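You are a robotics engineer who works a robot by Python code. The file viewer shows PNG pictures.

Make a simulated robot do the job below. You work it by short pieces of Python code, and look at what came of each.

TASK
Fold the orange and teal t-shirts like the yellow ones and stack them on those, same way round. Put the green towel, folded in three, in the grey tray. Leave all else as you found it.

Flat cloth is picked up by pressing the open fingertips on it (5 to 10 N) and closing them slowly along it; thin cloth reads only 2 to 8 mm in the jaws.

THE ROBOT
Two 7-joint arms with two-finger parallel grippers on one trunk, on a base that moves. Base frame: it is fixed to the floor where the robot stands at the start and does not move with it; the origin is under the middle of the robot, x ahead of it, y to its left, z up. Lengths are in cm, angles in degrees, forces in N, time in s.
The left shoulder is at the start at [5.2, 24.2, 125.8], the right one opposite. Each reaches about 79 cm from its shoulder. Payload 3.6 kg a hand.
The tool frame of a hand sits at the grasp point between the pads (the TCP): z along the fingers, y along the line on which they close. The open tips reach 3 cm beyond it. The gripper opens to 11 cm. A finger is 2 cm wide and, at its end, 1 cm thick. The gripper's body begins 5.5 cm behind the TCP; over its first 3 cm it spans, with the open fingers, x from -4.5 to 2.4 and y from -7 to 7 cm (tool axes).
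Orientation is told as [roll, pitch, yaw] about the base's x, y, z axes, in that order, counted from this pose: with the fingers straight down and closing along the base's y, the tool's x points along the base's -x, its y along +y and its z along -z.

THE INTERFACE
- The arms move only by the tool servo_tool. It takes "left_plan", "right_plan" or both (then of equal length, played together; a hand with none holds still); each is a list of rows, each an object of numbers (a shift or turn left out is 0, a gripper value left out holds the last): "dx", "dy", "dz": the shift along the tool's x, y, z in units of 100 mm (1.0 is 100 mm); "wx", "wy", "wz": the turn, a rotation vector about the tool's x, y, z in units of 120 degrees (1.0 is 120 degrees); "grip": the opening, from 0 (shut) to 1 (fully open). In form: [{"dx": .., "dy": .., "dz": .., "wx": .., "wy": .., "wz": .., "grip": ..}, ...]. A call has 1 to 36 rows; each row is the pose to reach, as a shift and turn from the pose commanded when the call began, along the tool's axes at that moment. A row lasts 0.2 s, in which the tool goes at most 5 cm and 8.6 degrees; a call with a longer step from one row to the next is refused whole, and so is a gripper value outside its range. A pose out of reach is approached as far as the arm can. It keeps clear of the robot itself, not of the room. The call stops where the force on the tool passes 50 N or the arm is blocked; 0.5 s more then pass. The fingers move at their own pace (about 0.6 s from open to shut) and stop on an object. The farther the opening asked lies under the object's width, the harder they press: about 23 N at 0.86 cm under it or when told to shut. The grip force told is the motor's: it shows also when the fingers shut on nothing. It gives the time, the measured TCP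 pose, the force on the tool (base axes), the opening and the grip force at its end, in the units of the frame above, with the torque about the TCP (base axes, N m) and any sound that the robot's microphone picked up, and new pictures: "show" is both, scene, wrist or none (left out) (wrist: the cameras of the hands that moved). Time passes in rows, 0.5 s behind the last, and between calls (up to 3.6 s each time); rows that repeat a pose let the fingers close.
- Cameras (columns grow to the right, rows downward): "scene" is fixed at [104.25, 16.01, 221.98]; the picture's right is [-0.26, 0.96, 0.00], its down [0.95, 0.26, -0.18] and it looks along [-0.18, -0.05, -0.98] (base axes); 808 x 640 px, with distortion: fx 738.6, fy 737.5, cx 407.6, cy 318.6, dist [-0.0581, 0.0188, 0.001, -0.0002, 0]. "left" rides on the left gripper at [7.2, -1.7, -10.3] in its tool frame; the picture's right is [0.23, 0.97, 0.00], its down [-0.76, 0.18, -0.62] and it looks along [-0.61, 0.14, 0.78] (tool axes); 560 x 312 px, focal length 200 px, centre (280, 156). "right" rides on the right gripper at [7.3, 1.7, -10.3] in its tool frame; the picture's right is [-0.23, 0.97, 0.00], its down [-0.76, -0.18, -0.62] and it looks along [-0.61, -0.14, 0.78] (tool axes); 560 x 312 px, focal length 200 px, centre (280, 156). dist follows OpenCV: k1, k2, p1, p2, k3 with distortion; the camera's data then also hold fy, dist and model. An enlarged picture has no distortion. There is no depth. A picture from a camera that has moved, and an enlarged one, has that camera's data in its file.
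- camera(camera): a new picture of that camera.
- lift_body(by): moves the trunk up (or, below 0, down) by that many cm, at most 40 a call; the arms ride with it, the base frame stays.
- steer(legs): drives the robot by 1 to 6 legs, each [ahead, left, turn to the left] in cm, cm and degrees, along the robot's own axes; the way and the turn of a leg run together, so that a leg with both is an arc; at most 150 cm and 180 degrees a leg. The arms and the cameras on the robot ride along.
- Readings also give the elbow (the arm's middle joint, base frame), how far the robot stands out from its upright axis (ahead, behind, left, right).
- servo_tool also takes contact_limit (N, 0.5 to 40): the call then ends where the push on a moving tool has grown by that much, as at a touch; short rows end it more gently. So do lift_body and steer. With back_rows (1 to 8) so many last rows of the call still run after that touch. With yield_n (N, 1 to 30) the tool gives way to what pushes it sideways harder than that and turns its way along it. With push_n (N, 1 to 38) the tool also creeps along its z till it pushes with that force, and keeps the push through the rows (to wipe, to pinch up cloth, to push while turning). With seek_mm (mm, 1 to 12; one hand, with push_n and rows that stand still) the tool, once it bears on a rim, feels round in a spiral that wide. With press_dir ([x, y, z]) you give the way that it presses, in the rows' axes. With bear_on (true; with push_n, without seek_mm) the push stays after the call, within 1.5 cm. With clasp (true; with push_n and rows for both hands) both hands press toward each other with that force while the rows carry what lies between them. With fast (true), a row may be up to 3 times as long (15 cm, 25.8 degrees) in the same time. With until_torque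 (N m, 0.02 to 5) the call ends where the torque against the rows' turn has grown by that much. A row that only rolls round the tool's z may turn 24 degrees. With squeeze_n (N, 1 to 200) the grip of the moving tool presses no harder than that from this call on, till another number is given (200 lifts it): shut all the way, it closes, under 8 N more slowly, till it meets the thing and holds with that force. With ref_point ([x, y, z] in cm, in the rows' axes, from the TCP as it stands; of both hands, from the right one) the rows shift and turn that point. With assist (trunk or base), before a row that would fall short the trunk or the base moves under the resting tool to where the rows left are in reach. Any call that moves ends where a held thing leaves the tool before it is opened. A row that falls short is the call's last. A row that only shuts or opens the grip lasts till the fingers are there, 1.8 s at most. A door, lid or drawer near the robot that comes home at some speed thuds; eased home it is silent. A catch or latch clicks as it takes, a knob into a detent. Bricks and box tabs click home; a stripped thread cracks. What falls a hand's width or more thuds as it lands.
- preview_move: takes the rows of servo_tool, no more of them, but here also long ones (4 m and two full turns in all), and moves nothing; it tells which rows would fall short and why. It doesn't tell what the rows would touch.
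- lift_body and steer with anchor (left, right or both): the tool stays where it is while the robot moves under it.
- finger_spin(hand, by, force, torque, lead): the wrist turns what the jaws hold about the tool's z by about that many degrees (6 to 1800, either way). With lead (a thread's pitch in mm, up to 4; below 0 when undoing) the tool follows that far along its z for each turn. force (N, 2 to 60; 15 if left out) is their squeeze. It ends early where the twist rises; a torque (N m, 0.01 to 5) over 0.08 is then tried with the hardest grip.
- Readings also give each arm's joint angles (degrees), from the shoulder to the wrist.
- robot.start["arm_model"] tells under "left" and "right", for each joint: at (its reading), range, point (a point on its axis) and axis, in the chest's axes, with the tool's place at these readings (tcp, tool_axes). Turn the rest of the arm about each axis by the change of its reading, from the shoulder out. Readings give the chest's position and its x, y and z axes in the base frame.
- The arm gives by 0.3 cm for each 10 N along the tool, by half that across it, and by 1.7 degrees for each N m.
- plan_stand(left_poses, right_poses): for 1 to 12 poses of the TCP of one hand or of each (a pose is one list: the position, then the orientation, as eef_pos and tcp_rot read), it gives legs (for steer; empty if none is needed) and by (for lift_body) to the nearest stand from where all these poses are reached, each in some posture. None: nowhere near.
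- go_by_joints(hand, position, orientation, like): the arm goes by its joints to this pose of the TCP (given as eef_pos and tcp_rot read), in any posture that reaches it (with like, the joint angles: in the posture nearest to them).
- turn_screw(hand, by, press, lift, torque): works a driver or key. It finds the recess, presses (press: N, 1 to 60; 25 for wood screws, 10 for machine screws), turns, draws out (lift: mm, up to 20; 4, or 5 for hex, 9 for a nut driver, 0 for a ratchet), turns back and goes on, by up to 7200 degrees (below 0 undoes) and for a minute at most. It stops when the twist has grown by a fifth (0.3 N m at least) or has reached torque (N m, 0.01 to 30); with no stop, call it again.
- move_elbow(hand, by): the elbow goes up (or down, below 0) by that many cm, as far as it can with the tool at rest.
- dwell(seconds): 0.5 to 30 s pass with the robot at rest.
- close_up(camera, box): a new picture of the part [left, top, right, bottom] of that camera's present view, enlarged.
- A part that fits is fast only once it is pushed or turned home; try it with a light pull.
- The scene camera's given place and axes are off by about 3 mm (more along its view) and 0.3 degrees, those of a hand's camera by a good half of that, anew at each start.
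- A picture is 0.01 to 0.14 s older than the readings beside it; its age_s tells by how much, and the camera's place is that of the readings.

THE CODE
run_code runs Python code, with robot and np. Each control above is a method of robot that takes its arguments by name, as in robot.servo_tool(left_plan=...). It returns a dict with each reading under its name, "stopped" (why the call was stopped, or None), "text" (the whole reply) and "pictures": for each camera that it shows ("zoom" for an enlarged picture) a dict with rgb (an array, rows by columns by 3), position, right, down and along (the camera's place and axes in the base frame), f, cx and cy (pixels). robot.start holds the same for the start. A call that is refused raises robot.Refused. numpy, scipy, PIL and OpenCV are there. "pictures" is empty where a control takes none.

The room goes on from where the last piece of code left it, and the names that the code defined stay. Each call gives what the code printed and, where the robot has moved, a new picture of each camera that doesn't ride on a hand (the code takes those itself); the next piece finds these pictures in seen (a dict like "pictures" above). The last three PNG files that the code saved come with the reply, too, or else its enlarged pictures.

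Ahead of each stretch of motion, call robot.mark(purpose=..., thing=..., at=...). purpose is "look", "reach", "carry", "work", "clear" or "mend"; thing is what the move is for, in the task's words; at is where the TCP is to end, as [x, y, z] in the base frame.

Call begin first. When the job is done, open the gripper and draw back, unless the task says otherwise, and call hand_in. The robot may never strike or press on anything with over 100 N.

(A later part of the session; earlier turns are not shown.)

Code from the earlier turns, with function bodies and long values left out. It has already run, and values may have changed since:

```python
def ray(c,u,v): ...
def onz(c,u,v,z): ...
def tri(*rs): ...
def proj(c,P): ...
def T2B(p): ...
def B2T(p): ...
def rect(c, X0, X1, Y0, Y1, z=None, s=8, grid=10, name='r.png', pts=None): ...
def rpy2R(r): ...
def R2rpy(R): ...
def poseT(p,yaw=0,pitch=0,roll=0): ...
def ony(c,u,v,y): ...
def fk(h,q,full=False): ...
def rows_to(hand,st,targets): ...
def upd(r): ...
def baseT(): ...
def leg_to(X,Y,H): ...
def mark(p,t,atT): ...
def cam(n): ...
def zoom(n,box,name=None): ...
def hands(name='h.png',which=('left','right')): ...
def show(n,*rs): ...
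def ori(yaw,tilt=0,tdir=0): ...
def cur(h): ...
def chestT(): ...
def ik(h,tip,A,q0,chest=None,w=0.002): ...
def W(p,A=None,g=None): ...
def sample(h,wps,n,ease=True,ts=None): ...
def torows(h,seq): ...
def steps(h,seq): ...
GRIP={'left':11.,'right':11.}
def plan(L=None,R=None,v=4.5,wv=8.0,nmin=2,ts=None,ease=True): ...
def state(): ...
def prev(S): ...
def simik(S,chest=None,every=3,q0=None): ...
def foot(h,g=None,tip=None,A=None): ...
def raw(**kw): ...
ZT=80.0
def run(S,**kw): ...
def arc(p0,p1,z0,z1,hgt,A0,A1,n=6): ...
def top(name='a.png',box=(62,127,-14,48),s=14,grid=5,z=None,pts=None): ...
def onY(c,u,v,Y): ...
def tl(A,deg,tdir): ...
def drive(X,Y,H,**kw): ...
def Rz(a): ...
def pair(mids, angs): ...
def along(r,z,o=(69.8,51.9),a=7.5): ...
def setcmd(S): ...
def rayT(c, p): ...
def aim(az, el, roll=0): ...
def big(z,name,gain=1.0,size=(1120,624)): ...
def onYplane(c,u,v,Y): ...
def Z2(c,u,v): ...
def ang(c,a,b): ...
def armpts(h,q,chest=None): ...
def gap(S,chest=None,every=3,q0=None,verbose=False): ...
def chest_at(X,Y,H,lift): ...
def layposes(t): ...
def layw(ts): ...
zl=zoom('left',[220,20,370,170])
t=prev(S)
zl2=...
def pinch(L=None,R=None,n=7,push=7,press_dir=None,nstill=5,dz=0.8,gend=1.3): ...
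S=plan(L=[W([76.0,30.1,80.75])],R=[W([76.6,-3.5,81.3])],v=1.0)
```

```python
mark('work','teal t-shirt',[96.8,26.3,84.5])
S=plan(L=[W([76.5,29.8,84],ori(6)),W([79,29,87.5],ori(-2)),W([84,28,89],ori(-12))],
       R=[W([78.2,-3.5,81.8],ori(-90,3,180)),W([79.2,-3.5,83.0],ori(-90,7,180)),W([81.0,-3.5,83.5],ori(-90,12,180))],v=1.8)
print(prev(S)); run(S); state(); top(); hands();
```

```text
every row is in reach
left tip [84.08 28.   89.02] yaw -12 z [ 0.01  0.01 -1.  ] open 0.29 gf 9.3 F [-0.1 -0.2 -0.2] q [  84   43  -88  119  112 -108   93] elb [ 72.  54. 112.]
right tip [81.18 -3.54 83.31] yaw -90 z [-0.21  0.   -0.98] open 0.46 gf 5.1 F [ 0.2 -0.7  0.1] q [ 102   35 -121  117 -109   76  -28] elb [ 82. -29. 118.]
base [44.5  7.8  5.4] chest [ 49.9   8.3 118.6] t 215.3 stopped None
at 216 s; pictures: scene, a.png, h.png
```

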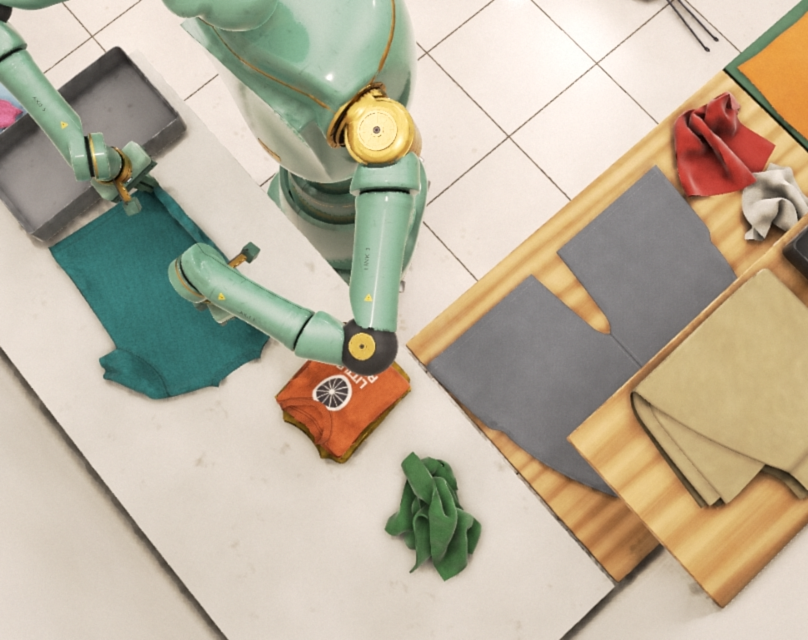

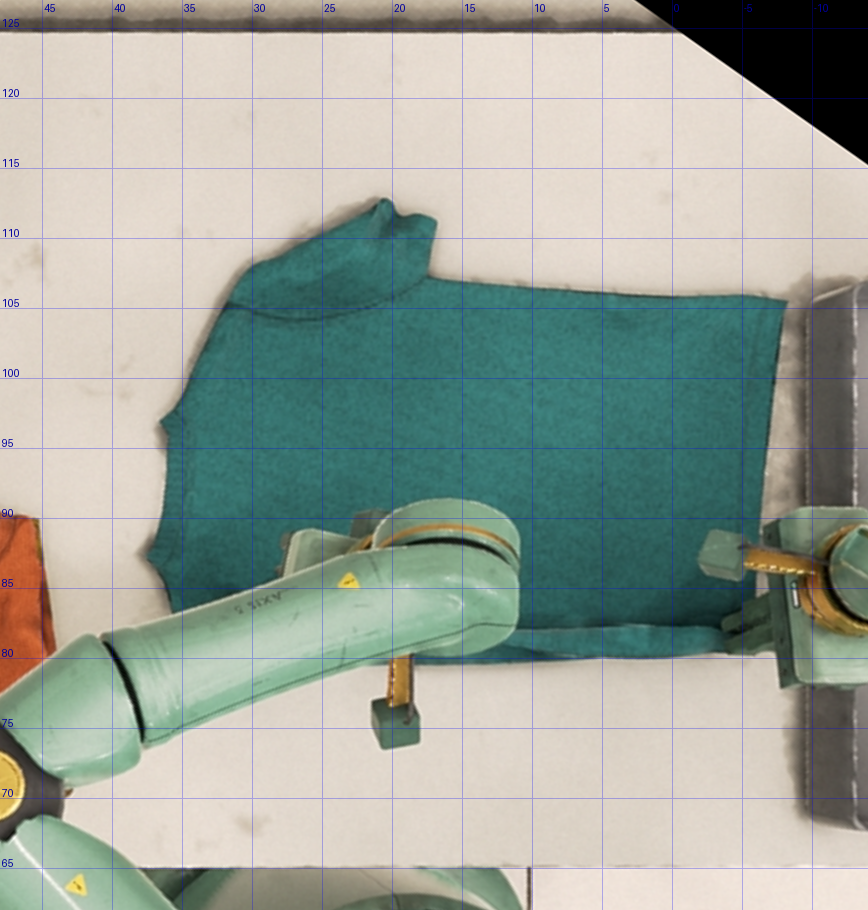

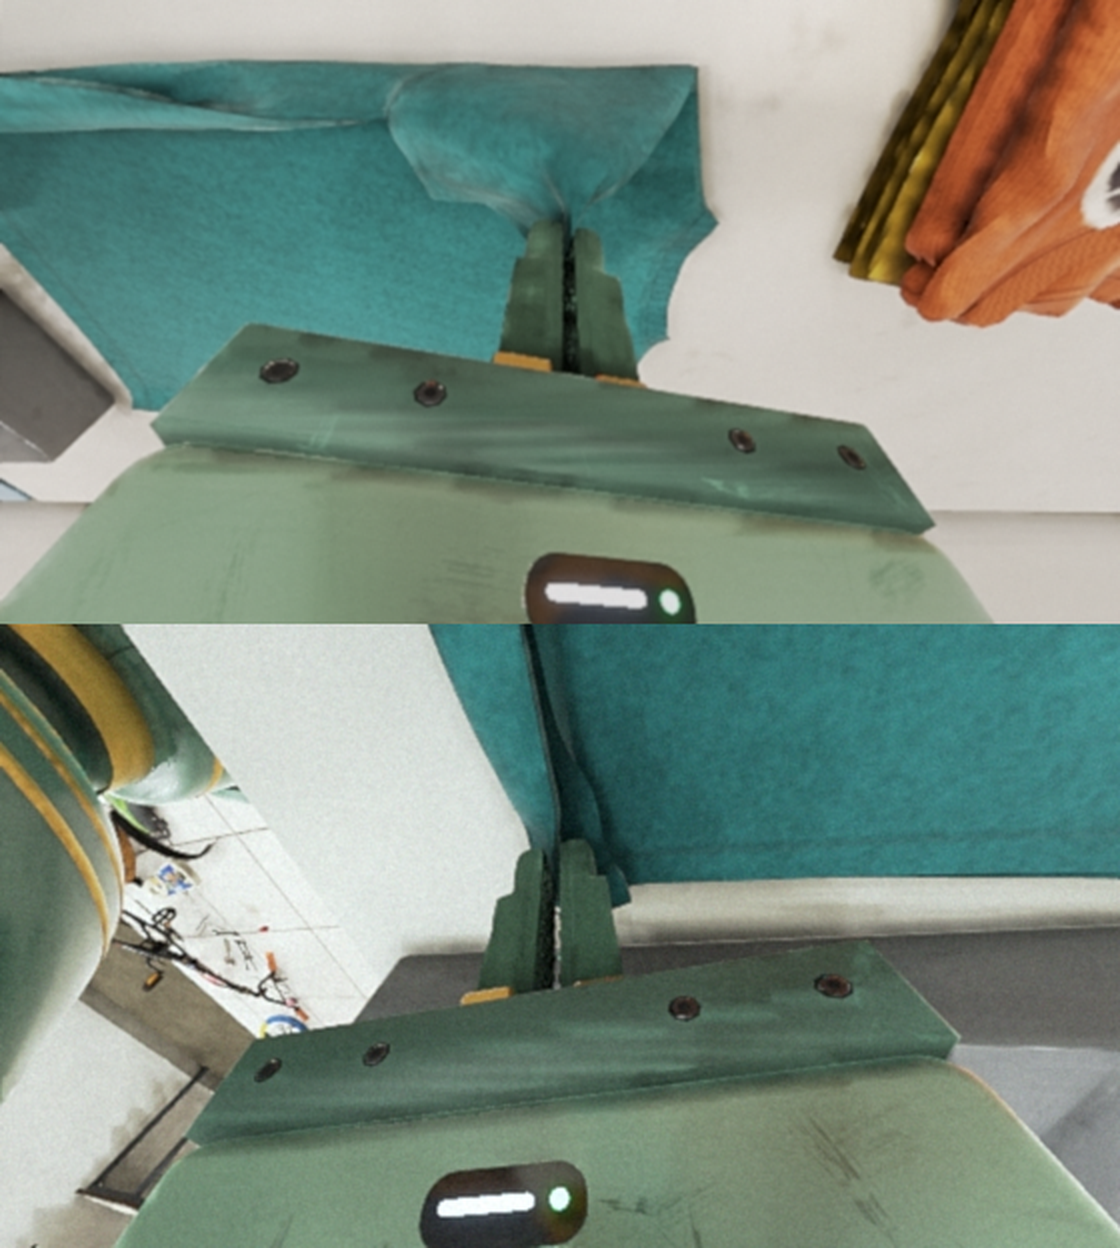

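```python
S=plan(L=[W([89.5,27.2,87.5],ori(-20)),W([94,26.6,84.7],ori(-26)),W([96.6,26.3,81.8],ori(-29))],
       R=[W([82.5,-3.5,83.2],ori(-90,17,180)),W([83.6,-3.5,82.5],ori(-90,23,180)),W([84.2,-3.5,81.7],ori(-90,28,180))],v=1.8)
print(prev(S)); run(S); state(); top(); hands();
```

```text
every row is in reach
left tip [96.55 26.28 81.81] yaw -29 z [-0.   -0.01 -1.  ] open 0.29 gf 8.9 F [ 0.  -0.2 -0.2] q [  76   26  -82   81  102 -102   52] elb [ 76.  46. 107.]
right tip [84.1  -3.5  81.71] yaw -90 z [-0.47  0.   -0.88] open 0.46 gf 5.3 F [ 0.2 -0.5  0.6] q [  96   29 -119   93  -91   86  -55] elb [ 84. -26. 116.]
base [44.5  7.8  5.4] chest [ 49.9   8.3 118.6] t 218.5 stopped None
at 219 s; pictures: scene, a.png, h.png
```

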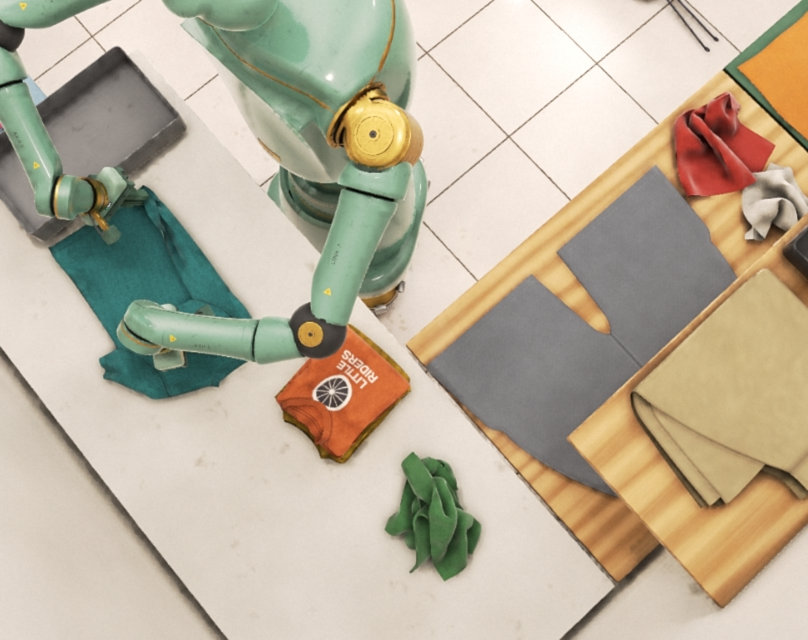

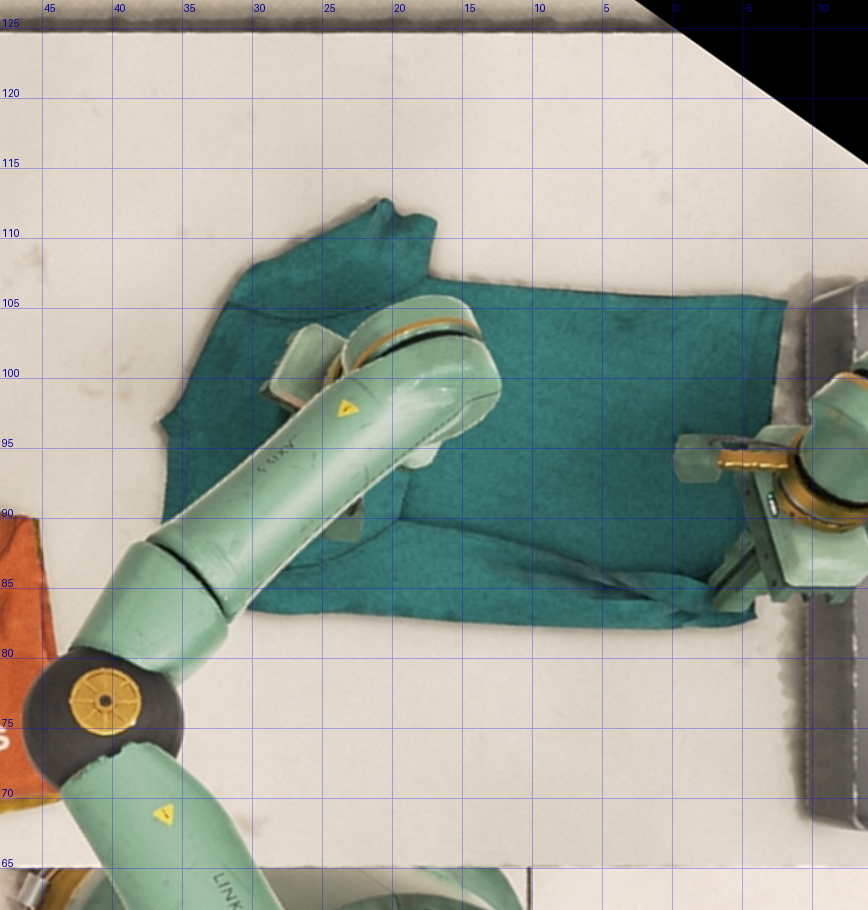

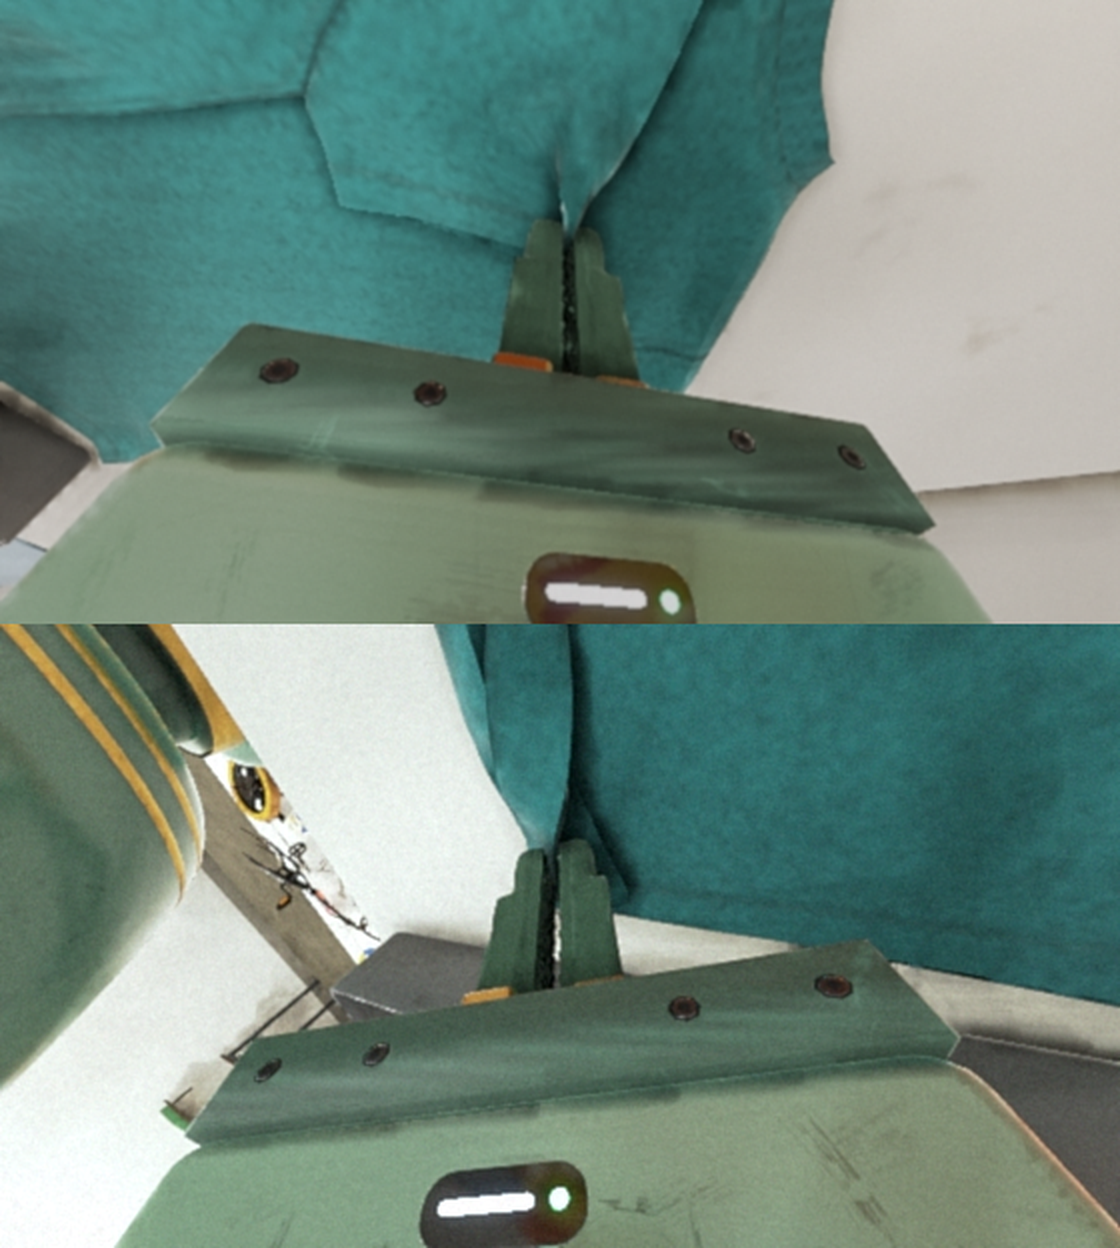

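```python
mark('clear','teal t-shirt',[101,24,90])
S=plan(L=[W([96.8,26.3,82.4],None,3.8),W([98,26,85],ori(-38),3.8),W([103,24,87.5],ori(-70),3.8)],
       R=[W([85.4,-3.5,82.5],ori(-90,25,180),3.8),W([88.5,-3.6,83.6],ori(-90,15,180),4),W([99,-5,87],ori(-90),3.4)],ts=[0,3.5,6,11],nmin=11)
print(prev(S)); run(S)
r=upd(robot.lift_body(by=-9.5,anchor='both')); print(r['stopped']); state(); top(); cl,cr=hands();
```

```text
every row is in reach
None
left tip [102.99  23.92  87.51] yaw -70 z [ 0.  0. -1.] open 3.79 gf 0.2 F [ 0.3 -0.1 -0.2] q [  97   20  -76   77  123 -123   22] elb [ 82.  44. 106.]
right tip [99.07 -4.99 86.99] yaw -90 z [-0.   -0.01 -1.  ] open 3.5 gf 0.0 F [ 0.1 -0.5 -0.1] q [ 124   36 -116  101 -102   88  -51] elb [ 85. -29. 117.]
base [44.5  7.8  5.4] chest [ 53.4   8.6 109.2] t 223.5 stopped None
at 224 s; pictures: scene, a.png, h.png
```

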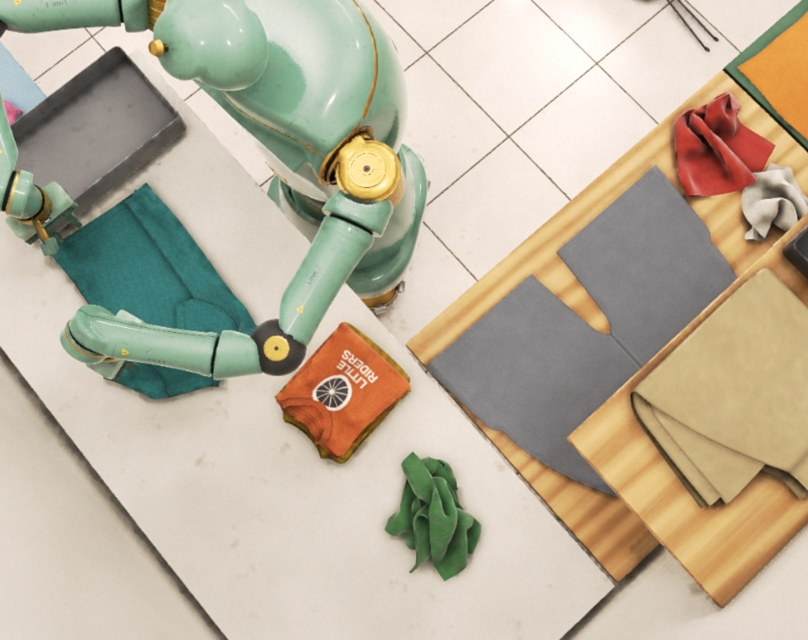

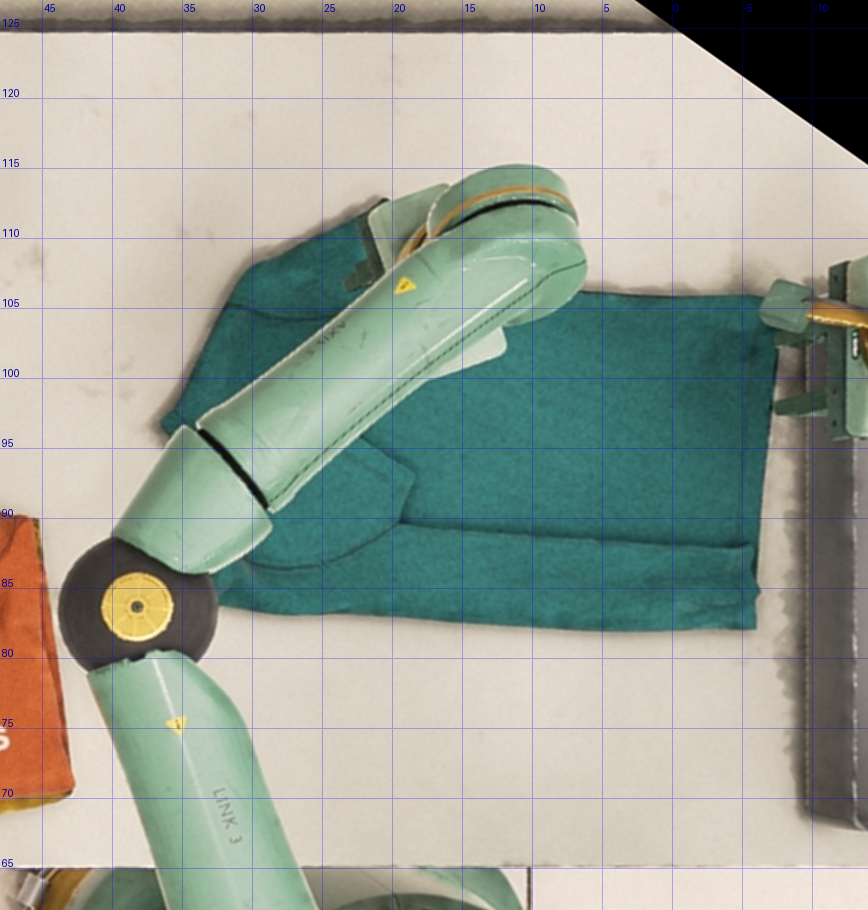

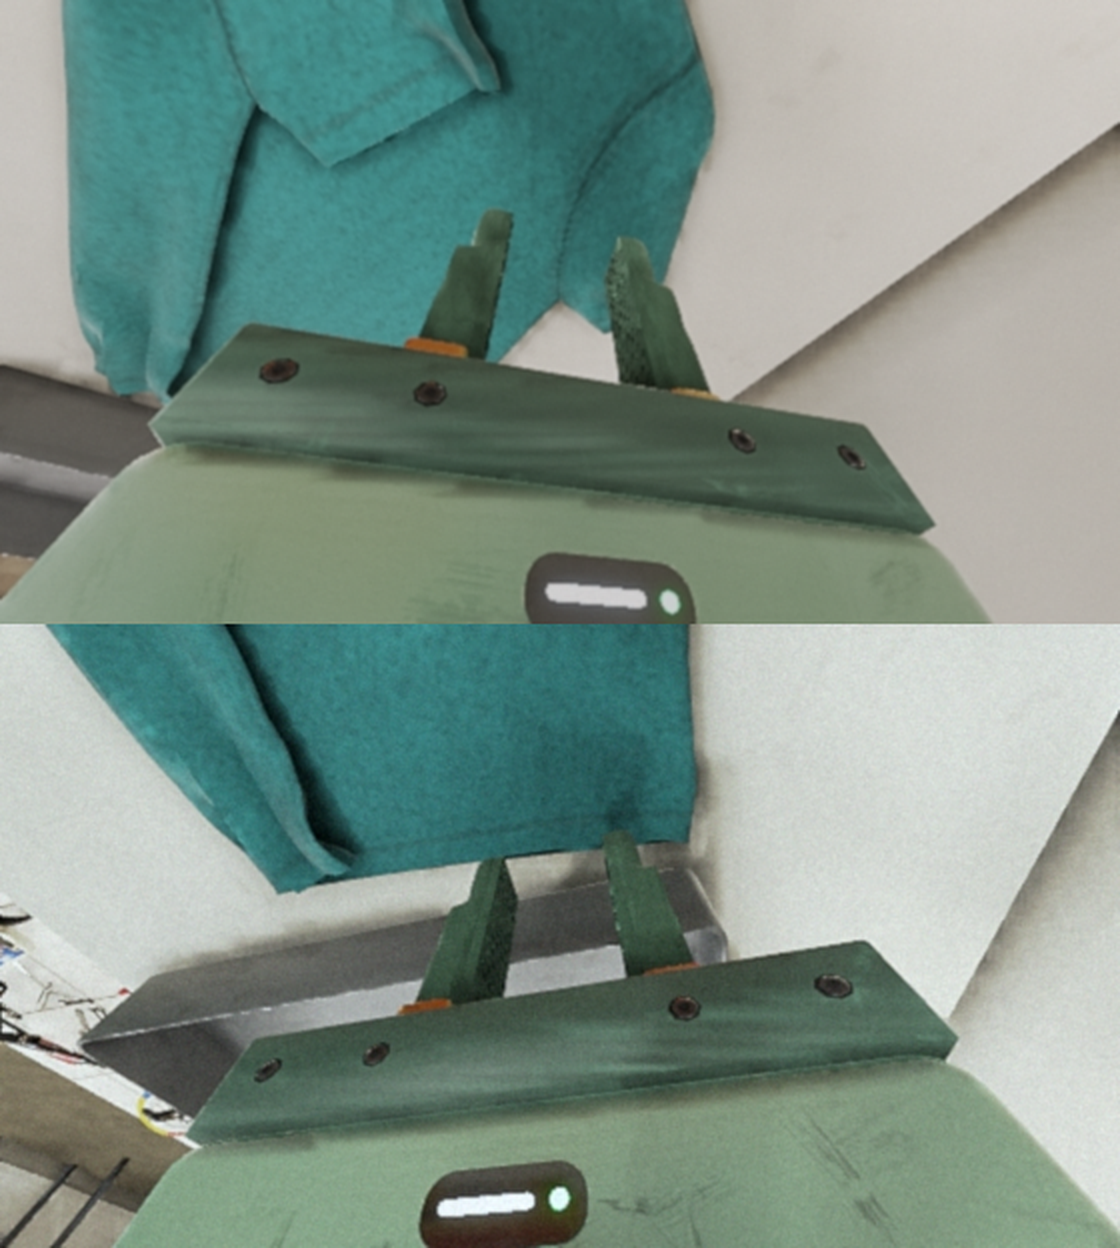

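```python
print(B2T(onz(cr,345,109,ZT+.2)).round(1),B2T(onz(cr,346,60,ZT+.2)).round(1),B2T(onz(cl,356,62,ZT+.6)).round(1),B2T(onz(cl,334,140,ZT+.6)).round(1))
mark('reach','teal t-shirt',[108.6,23.3,83.3])
S=plan(L=[W([107.5,23.4,85.5],ori(-65),3.6),W([108.5,23.3,82.3],ori(-64),3.6)],R=[W([102.8,-5.5,84.5],None,3.0),W([103.5,-5.6,82.0],None,3.0)],nmin=7,ts=[0,1,1.7])
t=prev(S); print(t)
if 'every' in t:
    run(S); cl,cr=hands(); rect(cl,100,118,14,34,z=ZT+.6,s=30,grid=2,name='a.png',pts=foot('left')); rect(cr,96,112,-12,4,z=ZT+.3,s=30,grid=2,name='b.png',pts=foot('right'));
```

```text
[105.4  -8.6  80.2] [105.6  -3.6  80.2] [107.5  30.   80.6] [111.8  22.3  80.6]
every row is in reach
at 225 s; pictures: scene, h.png, a.png, b.png
```

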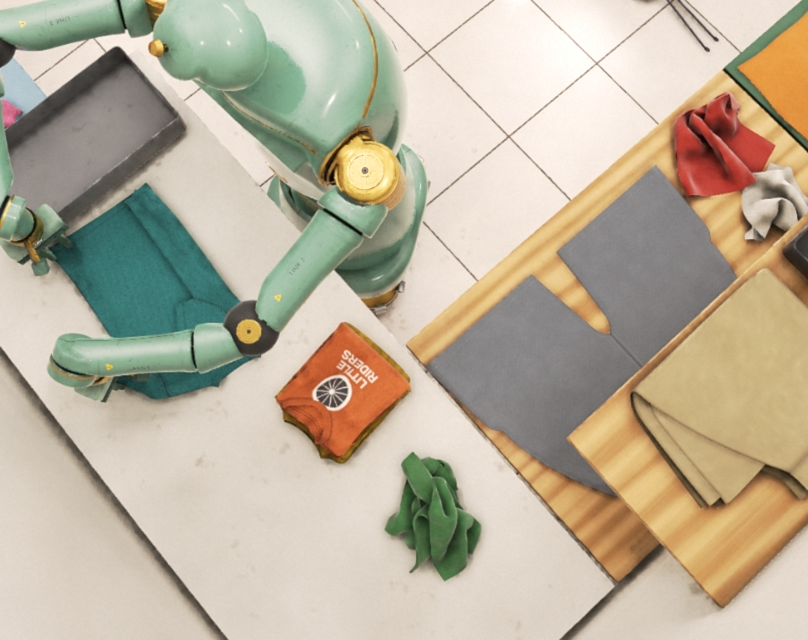

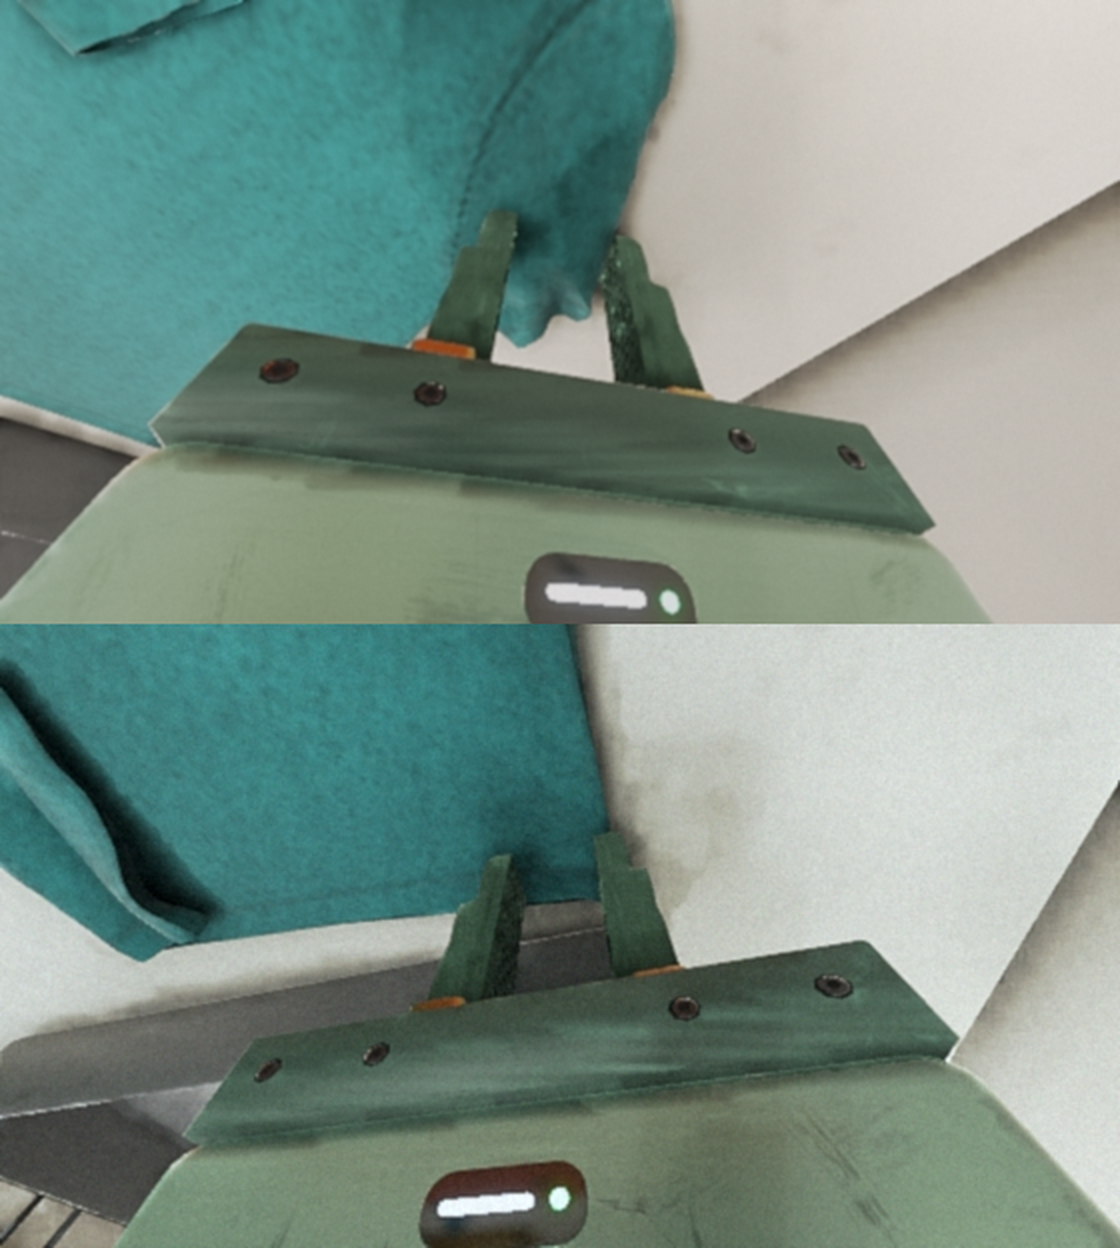

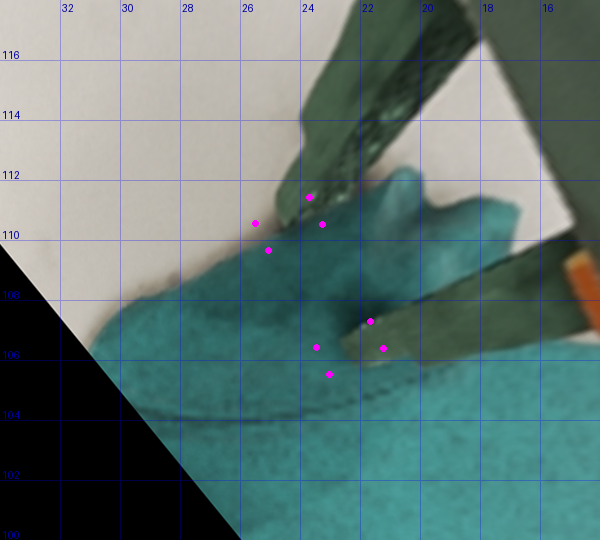

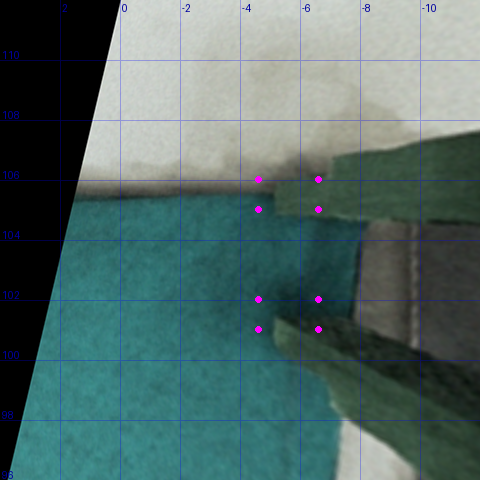

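```python
S=plan(L=[W([108.9,23.5,81.5],None,4.2)],R=[W([103.3,-5.6,81.3],None,3.0)],nmin=3); run(S)
pinch(L=(-1.65,-0.8),R=(-1.3,0),n=4,nstill=6); state(); hands();
```

```text
left tip [107.3   22.66  80.13] yaw -64 z [ 0. -0. -1.] open 0.43 gf 5.9 F [1.7 0.2 7.4] q [  90   10  -75   57  108 -113   12] elb [ 83.  39. 102.]
right tip [102.06  -5.47  80.23] yaw -90 z [ 0.  0. -1.] open 0.46 gf 2.7 F [1.6 0.3 7.4] q [ 115   33 -117   92 -104   81  -53] elb [ 86. -28. 112.]
base [44.5  7.8  5.4] chest [ 53.3   8.6 109.2] t 228.9 stopped None
at 229 s; pictures: scene, h.png
```

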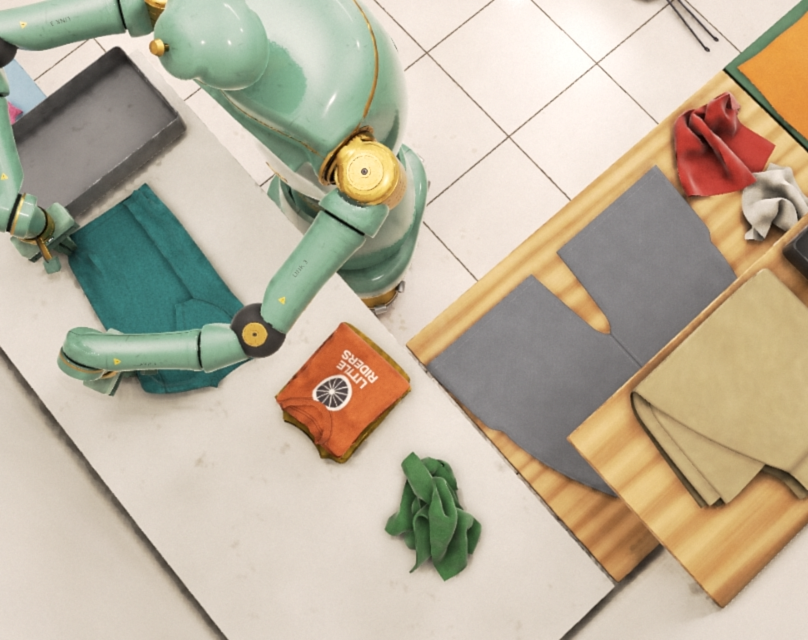

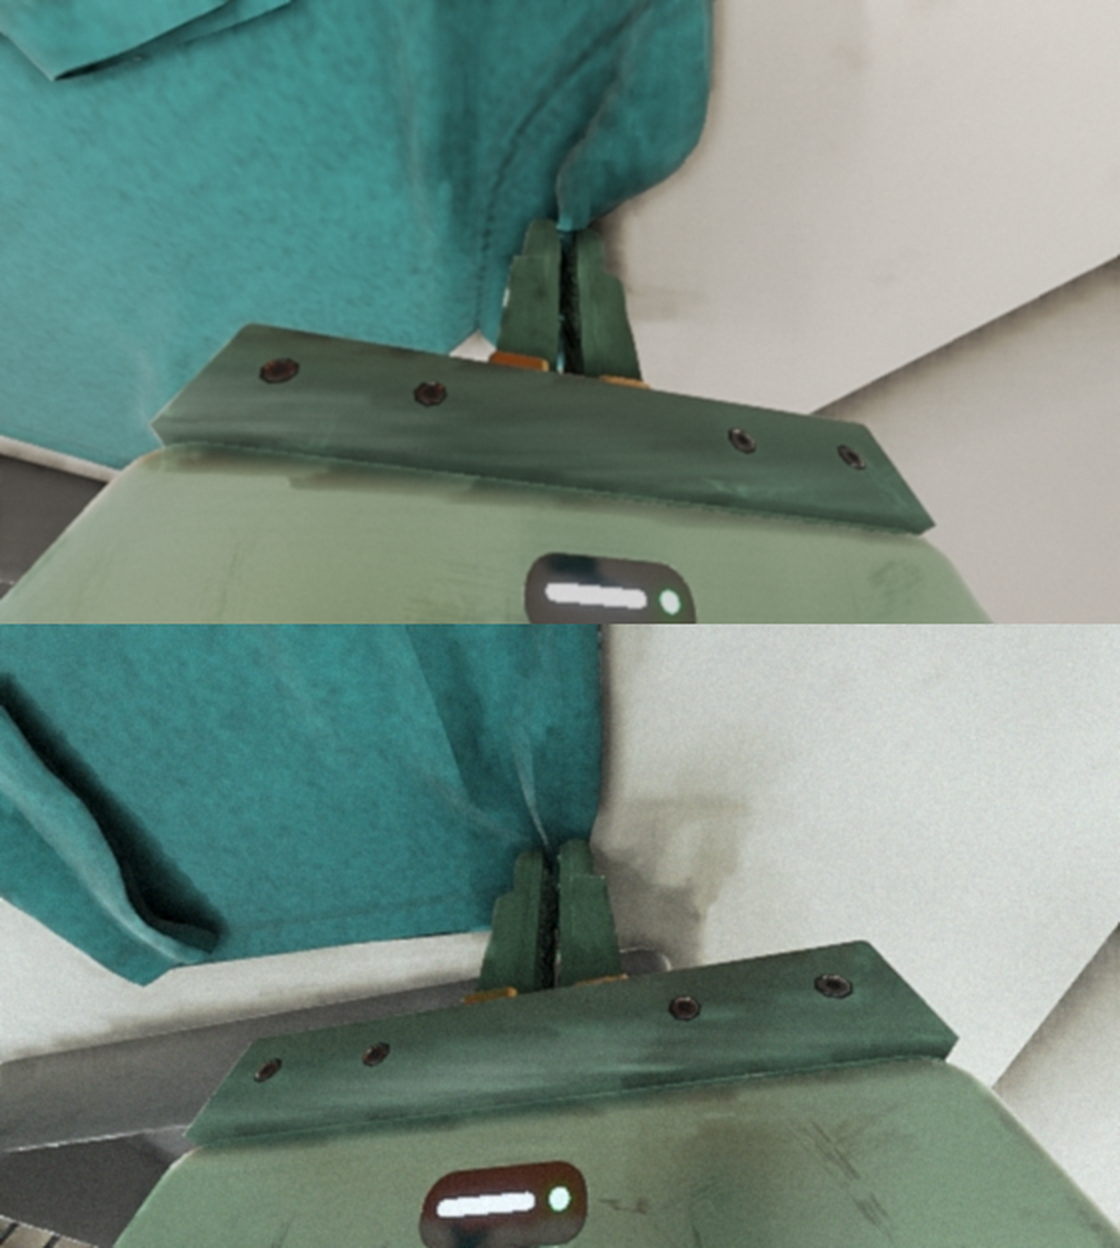

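```python
mark('work','teal t-shirt',[92.3,23,84.9])
Lw=arc([107.3,22.7],[94.0,23.1],80.7,82.4,5.3,ori(-64),ori(-108,35,-10))
Rw=arc([102.1,-5.5],[96.0,-5.2],80.7,81.7,2.7,ori(-90),ori(-90,27,0))
S=plan(L=Lw,R=Rw,ts=np.arange(7),nmin=17)
t=prev(S); print(t)
if 'every' in t: run(S); state(); top(); hands();
```

```text
every row is in reach
left tip [93.96 23.09 82.02] yaw -110 z [ 0.56 -0.1  -0.82] open 0.41 gf 5.6 F [ 0.2 -0.7 -0.3] q [  76   41  -78  130   69 -103    4] elb [74. 53. 97.]
right tip [95.88 -5.29 81.43] yaw -90 z [ 0.45 -0.   -0.89] open 0.24 gf 22.5 F [-0.4  0.4  0.1] q [ 120   40 -124  129 -148   81   -9] elb [ 84. -31. 114.]
base [44.5  7.8  5.4] chest [ 53.4   8.6 109.2] t 232.9 stopped None
at 234 s; pictures: scene, a.png, h.png
```

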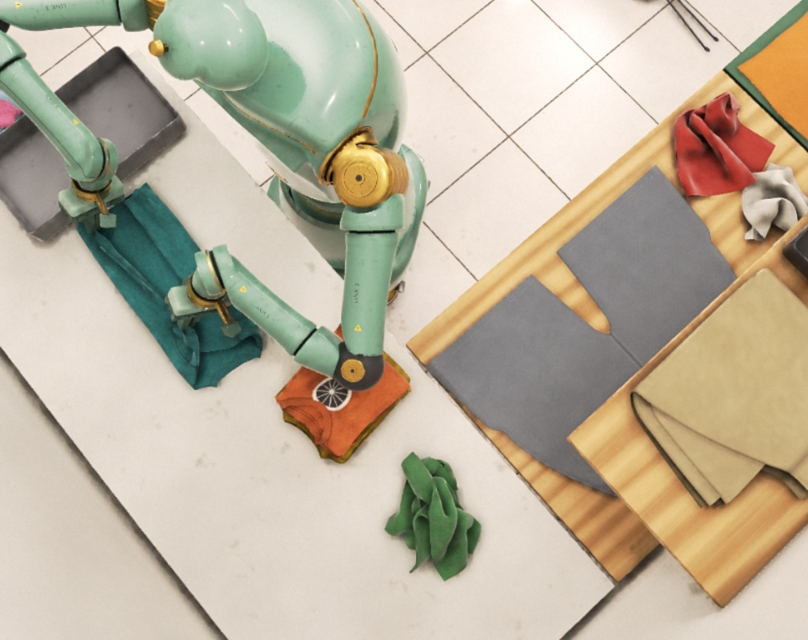

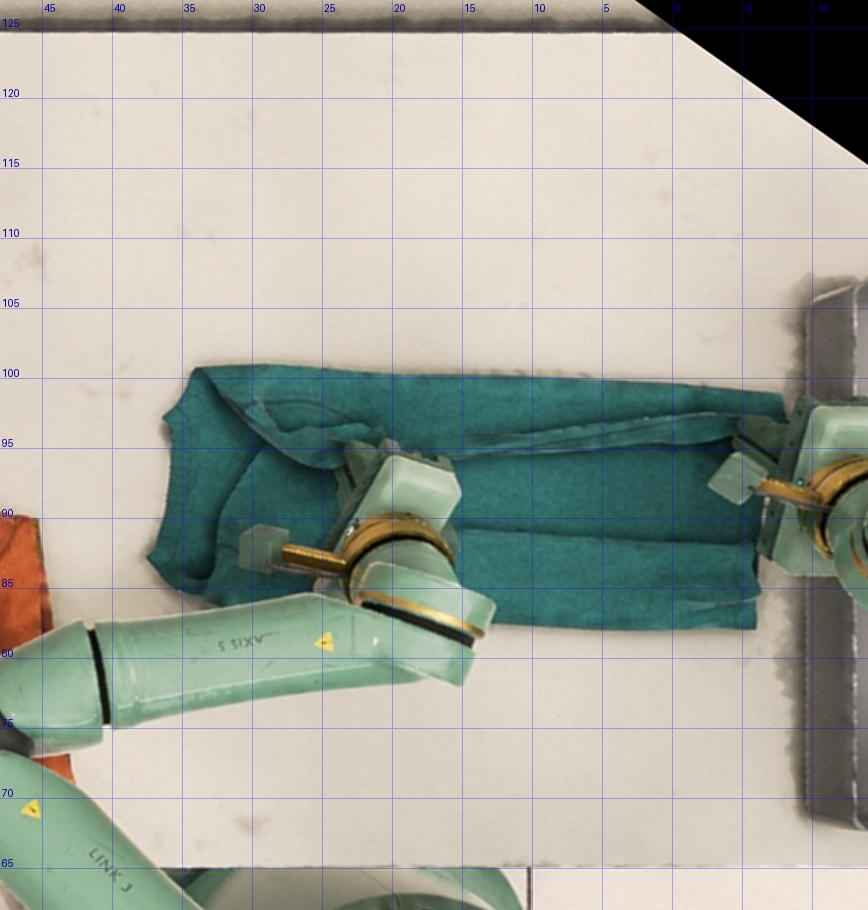

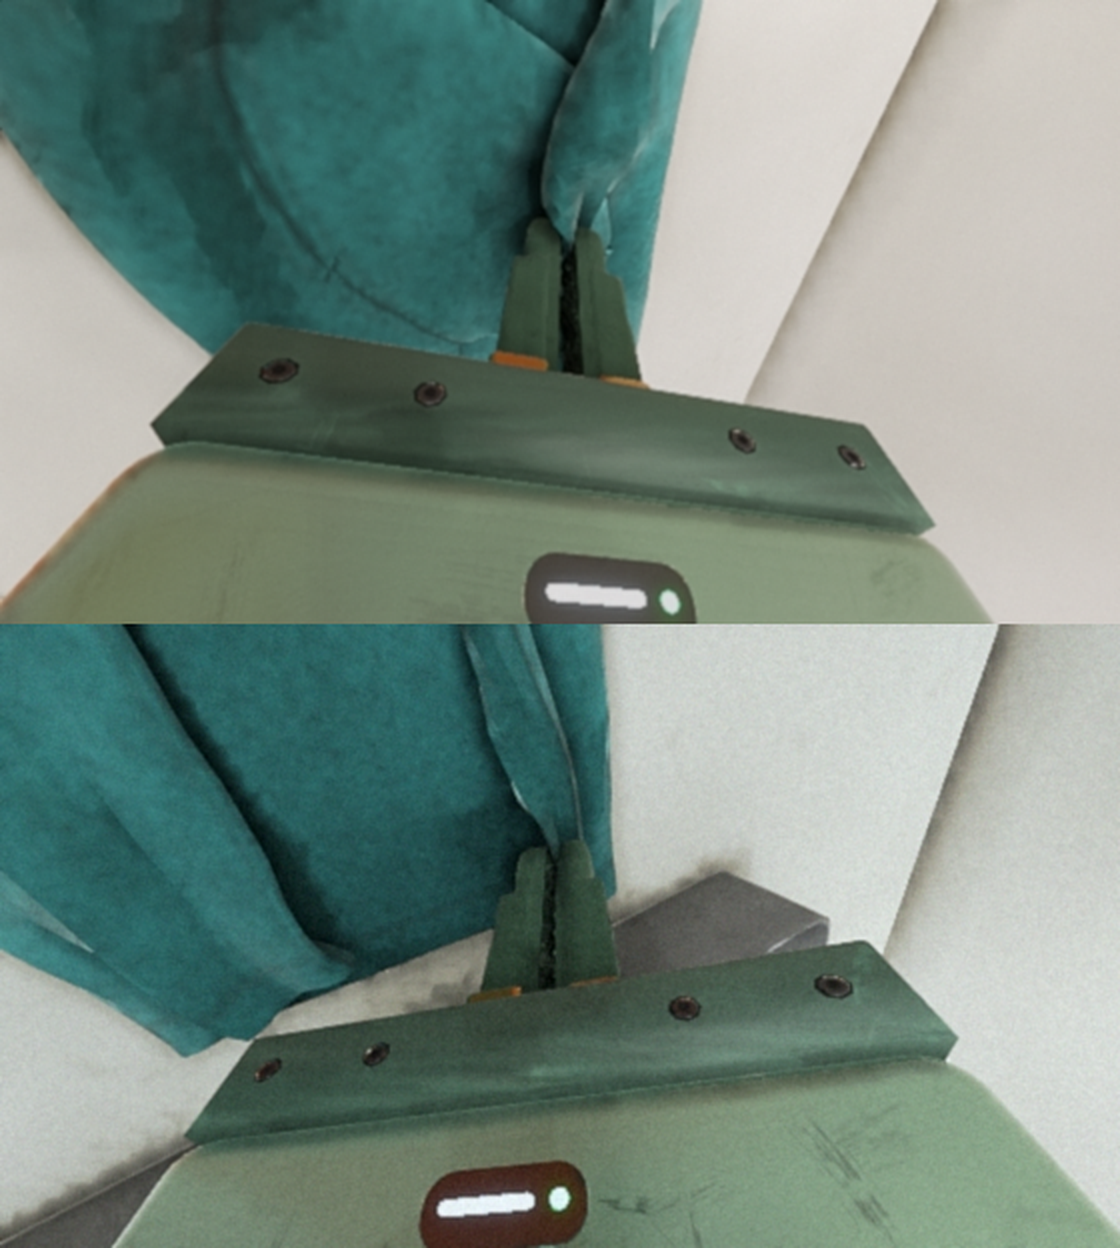

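```python
mark('clear','teal t-shirt',[89,24,93])
S=plan(L=[W([92.7,23.2,83.0],ori(-108,30,-10),4.0),W([90.3,23.5,84.3],ori(-108,20,-10),4.4),W([89,24,90],ori(-112,6,0),4.2)],
       R=[W([94.7,-5.2,82.4],ori(-90,25,0),3.6),W([92.3,-5.0,83.6],ori(-90,20,0),4.2),W([89,-2,90],ori(-100,16,0),4.2)],ts=[0,1.6,2.6,4.2],nmin=11)
print(prev(S)); run(S); state(); top(); cl,cr=hands(); zl=zoom('left',[170,0,400,170]); big(zl,'b.png',1.4)
```

```text
every row is in reach
left tip [88.96 24.01 90.03] yaw -112 z [ 0.1  -0.   -0.99] open 4.13 gf 0.0 F [ 0.1 -0.2 -0.1] q [ 101   36  -80  121  127 -119    7] elb [ 78.  51. 108.]
right tip [89.04 -2.05 90.01] yaw -101 z [ 0.28  0.   -0.96] open 4.32 gf 0.0 F [-0.4 -0.4 -0.1] q [ 129   38 -110  134 -122   90   -5] elb [ 83. -30. 119.]
base [44.5  7.8  5.4] chest [ 53.4   8.6 109.1] t 236.2 stopped None
at 236 s; pictures: scene, a.png, h.png, b.png
```

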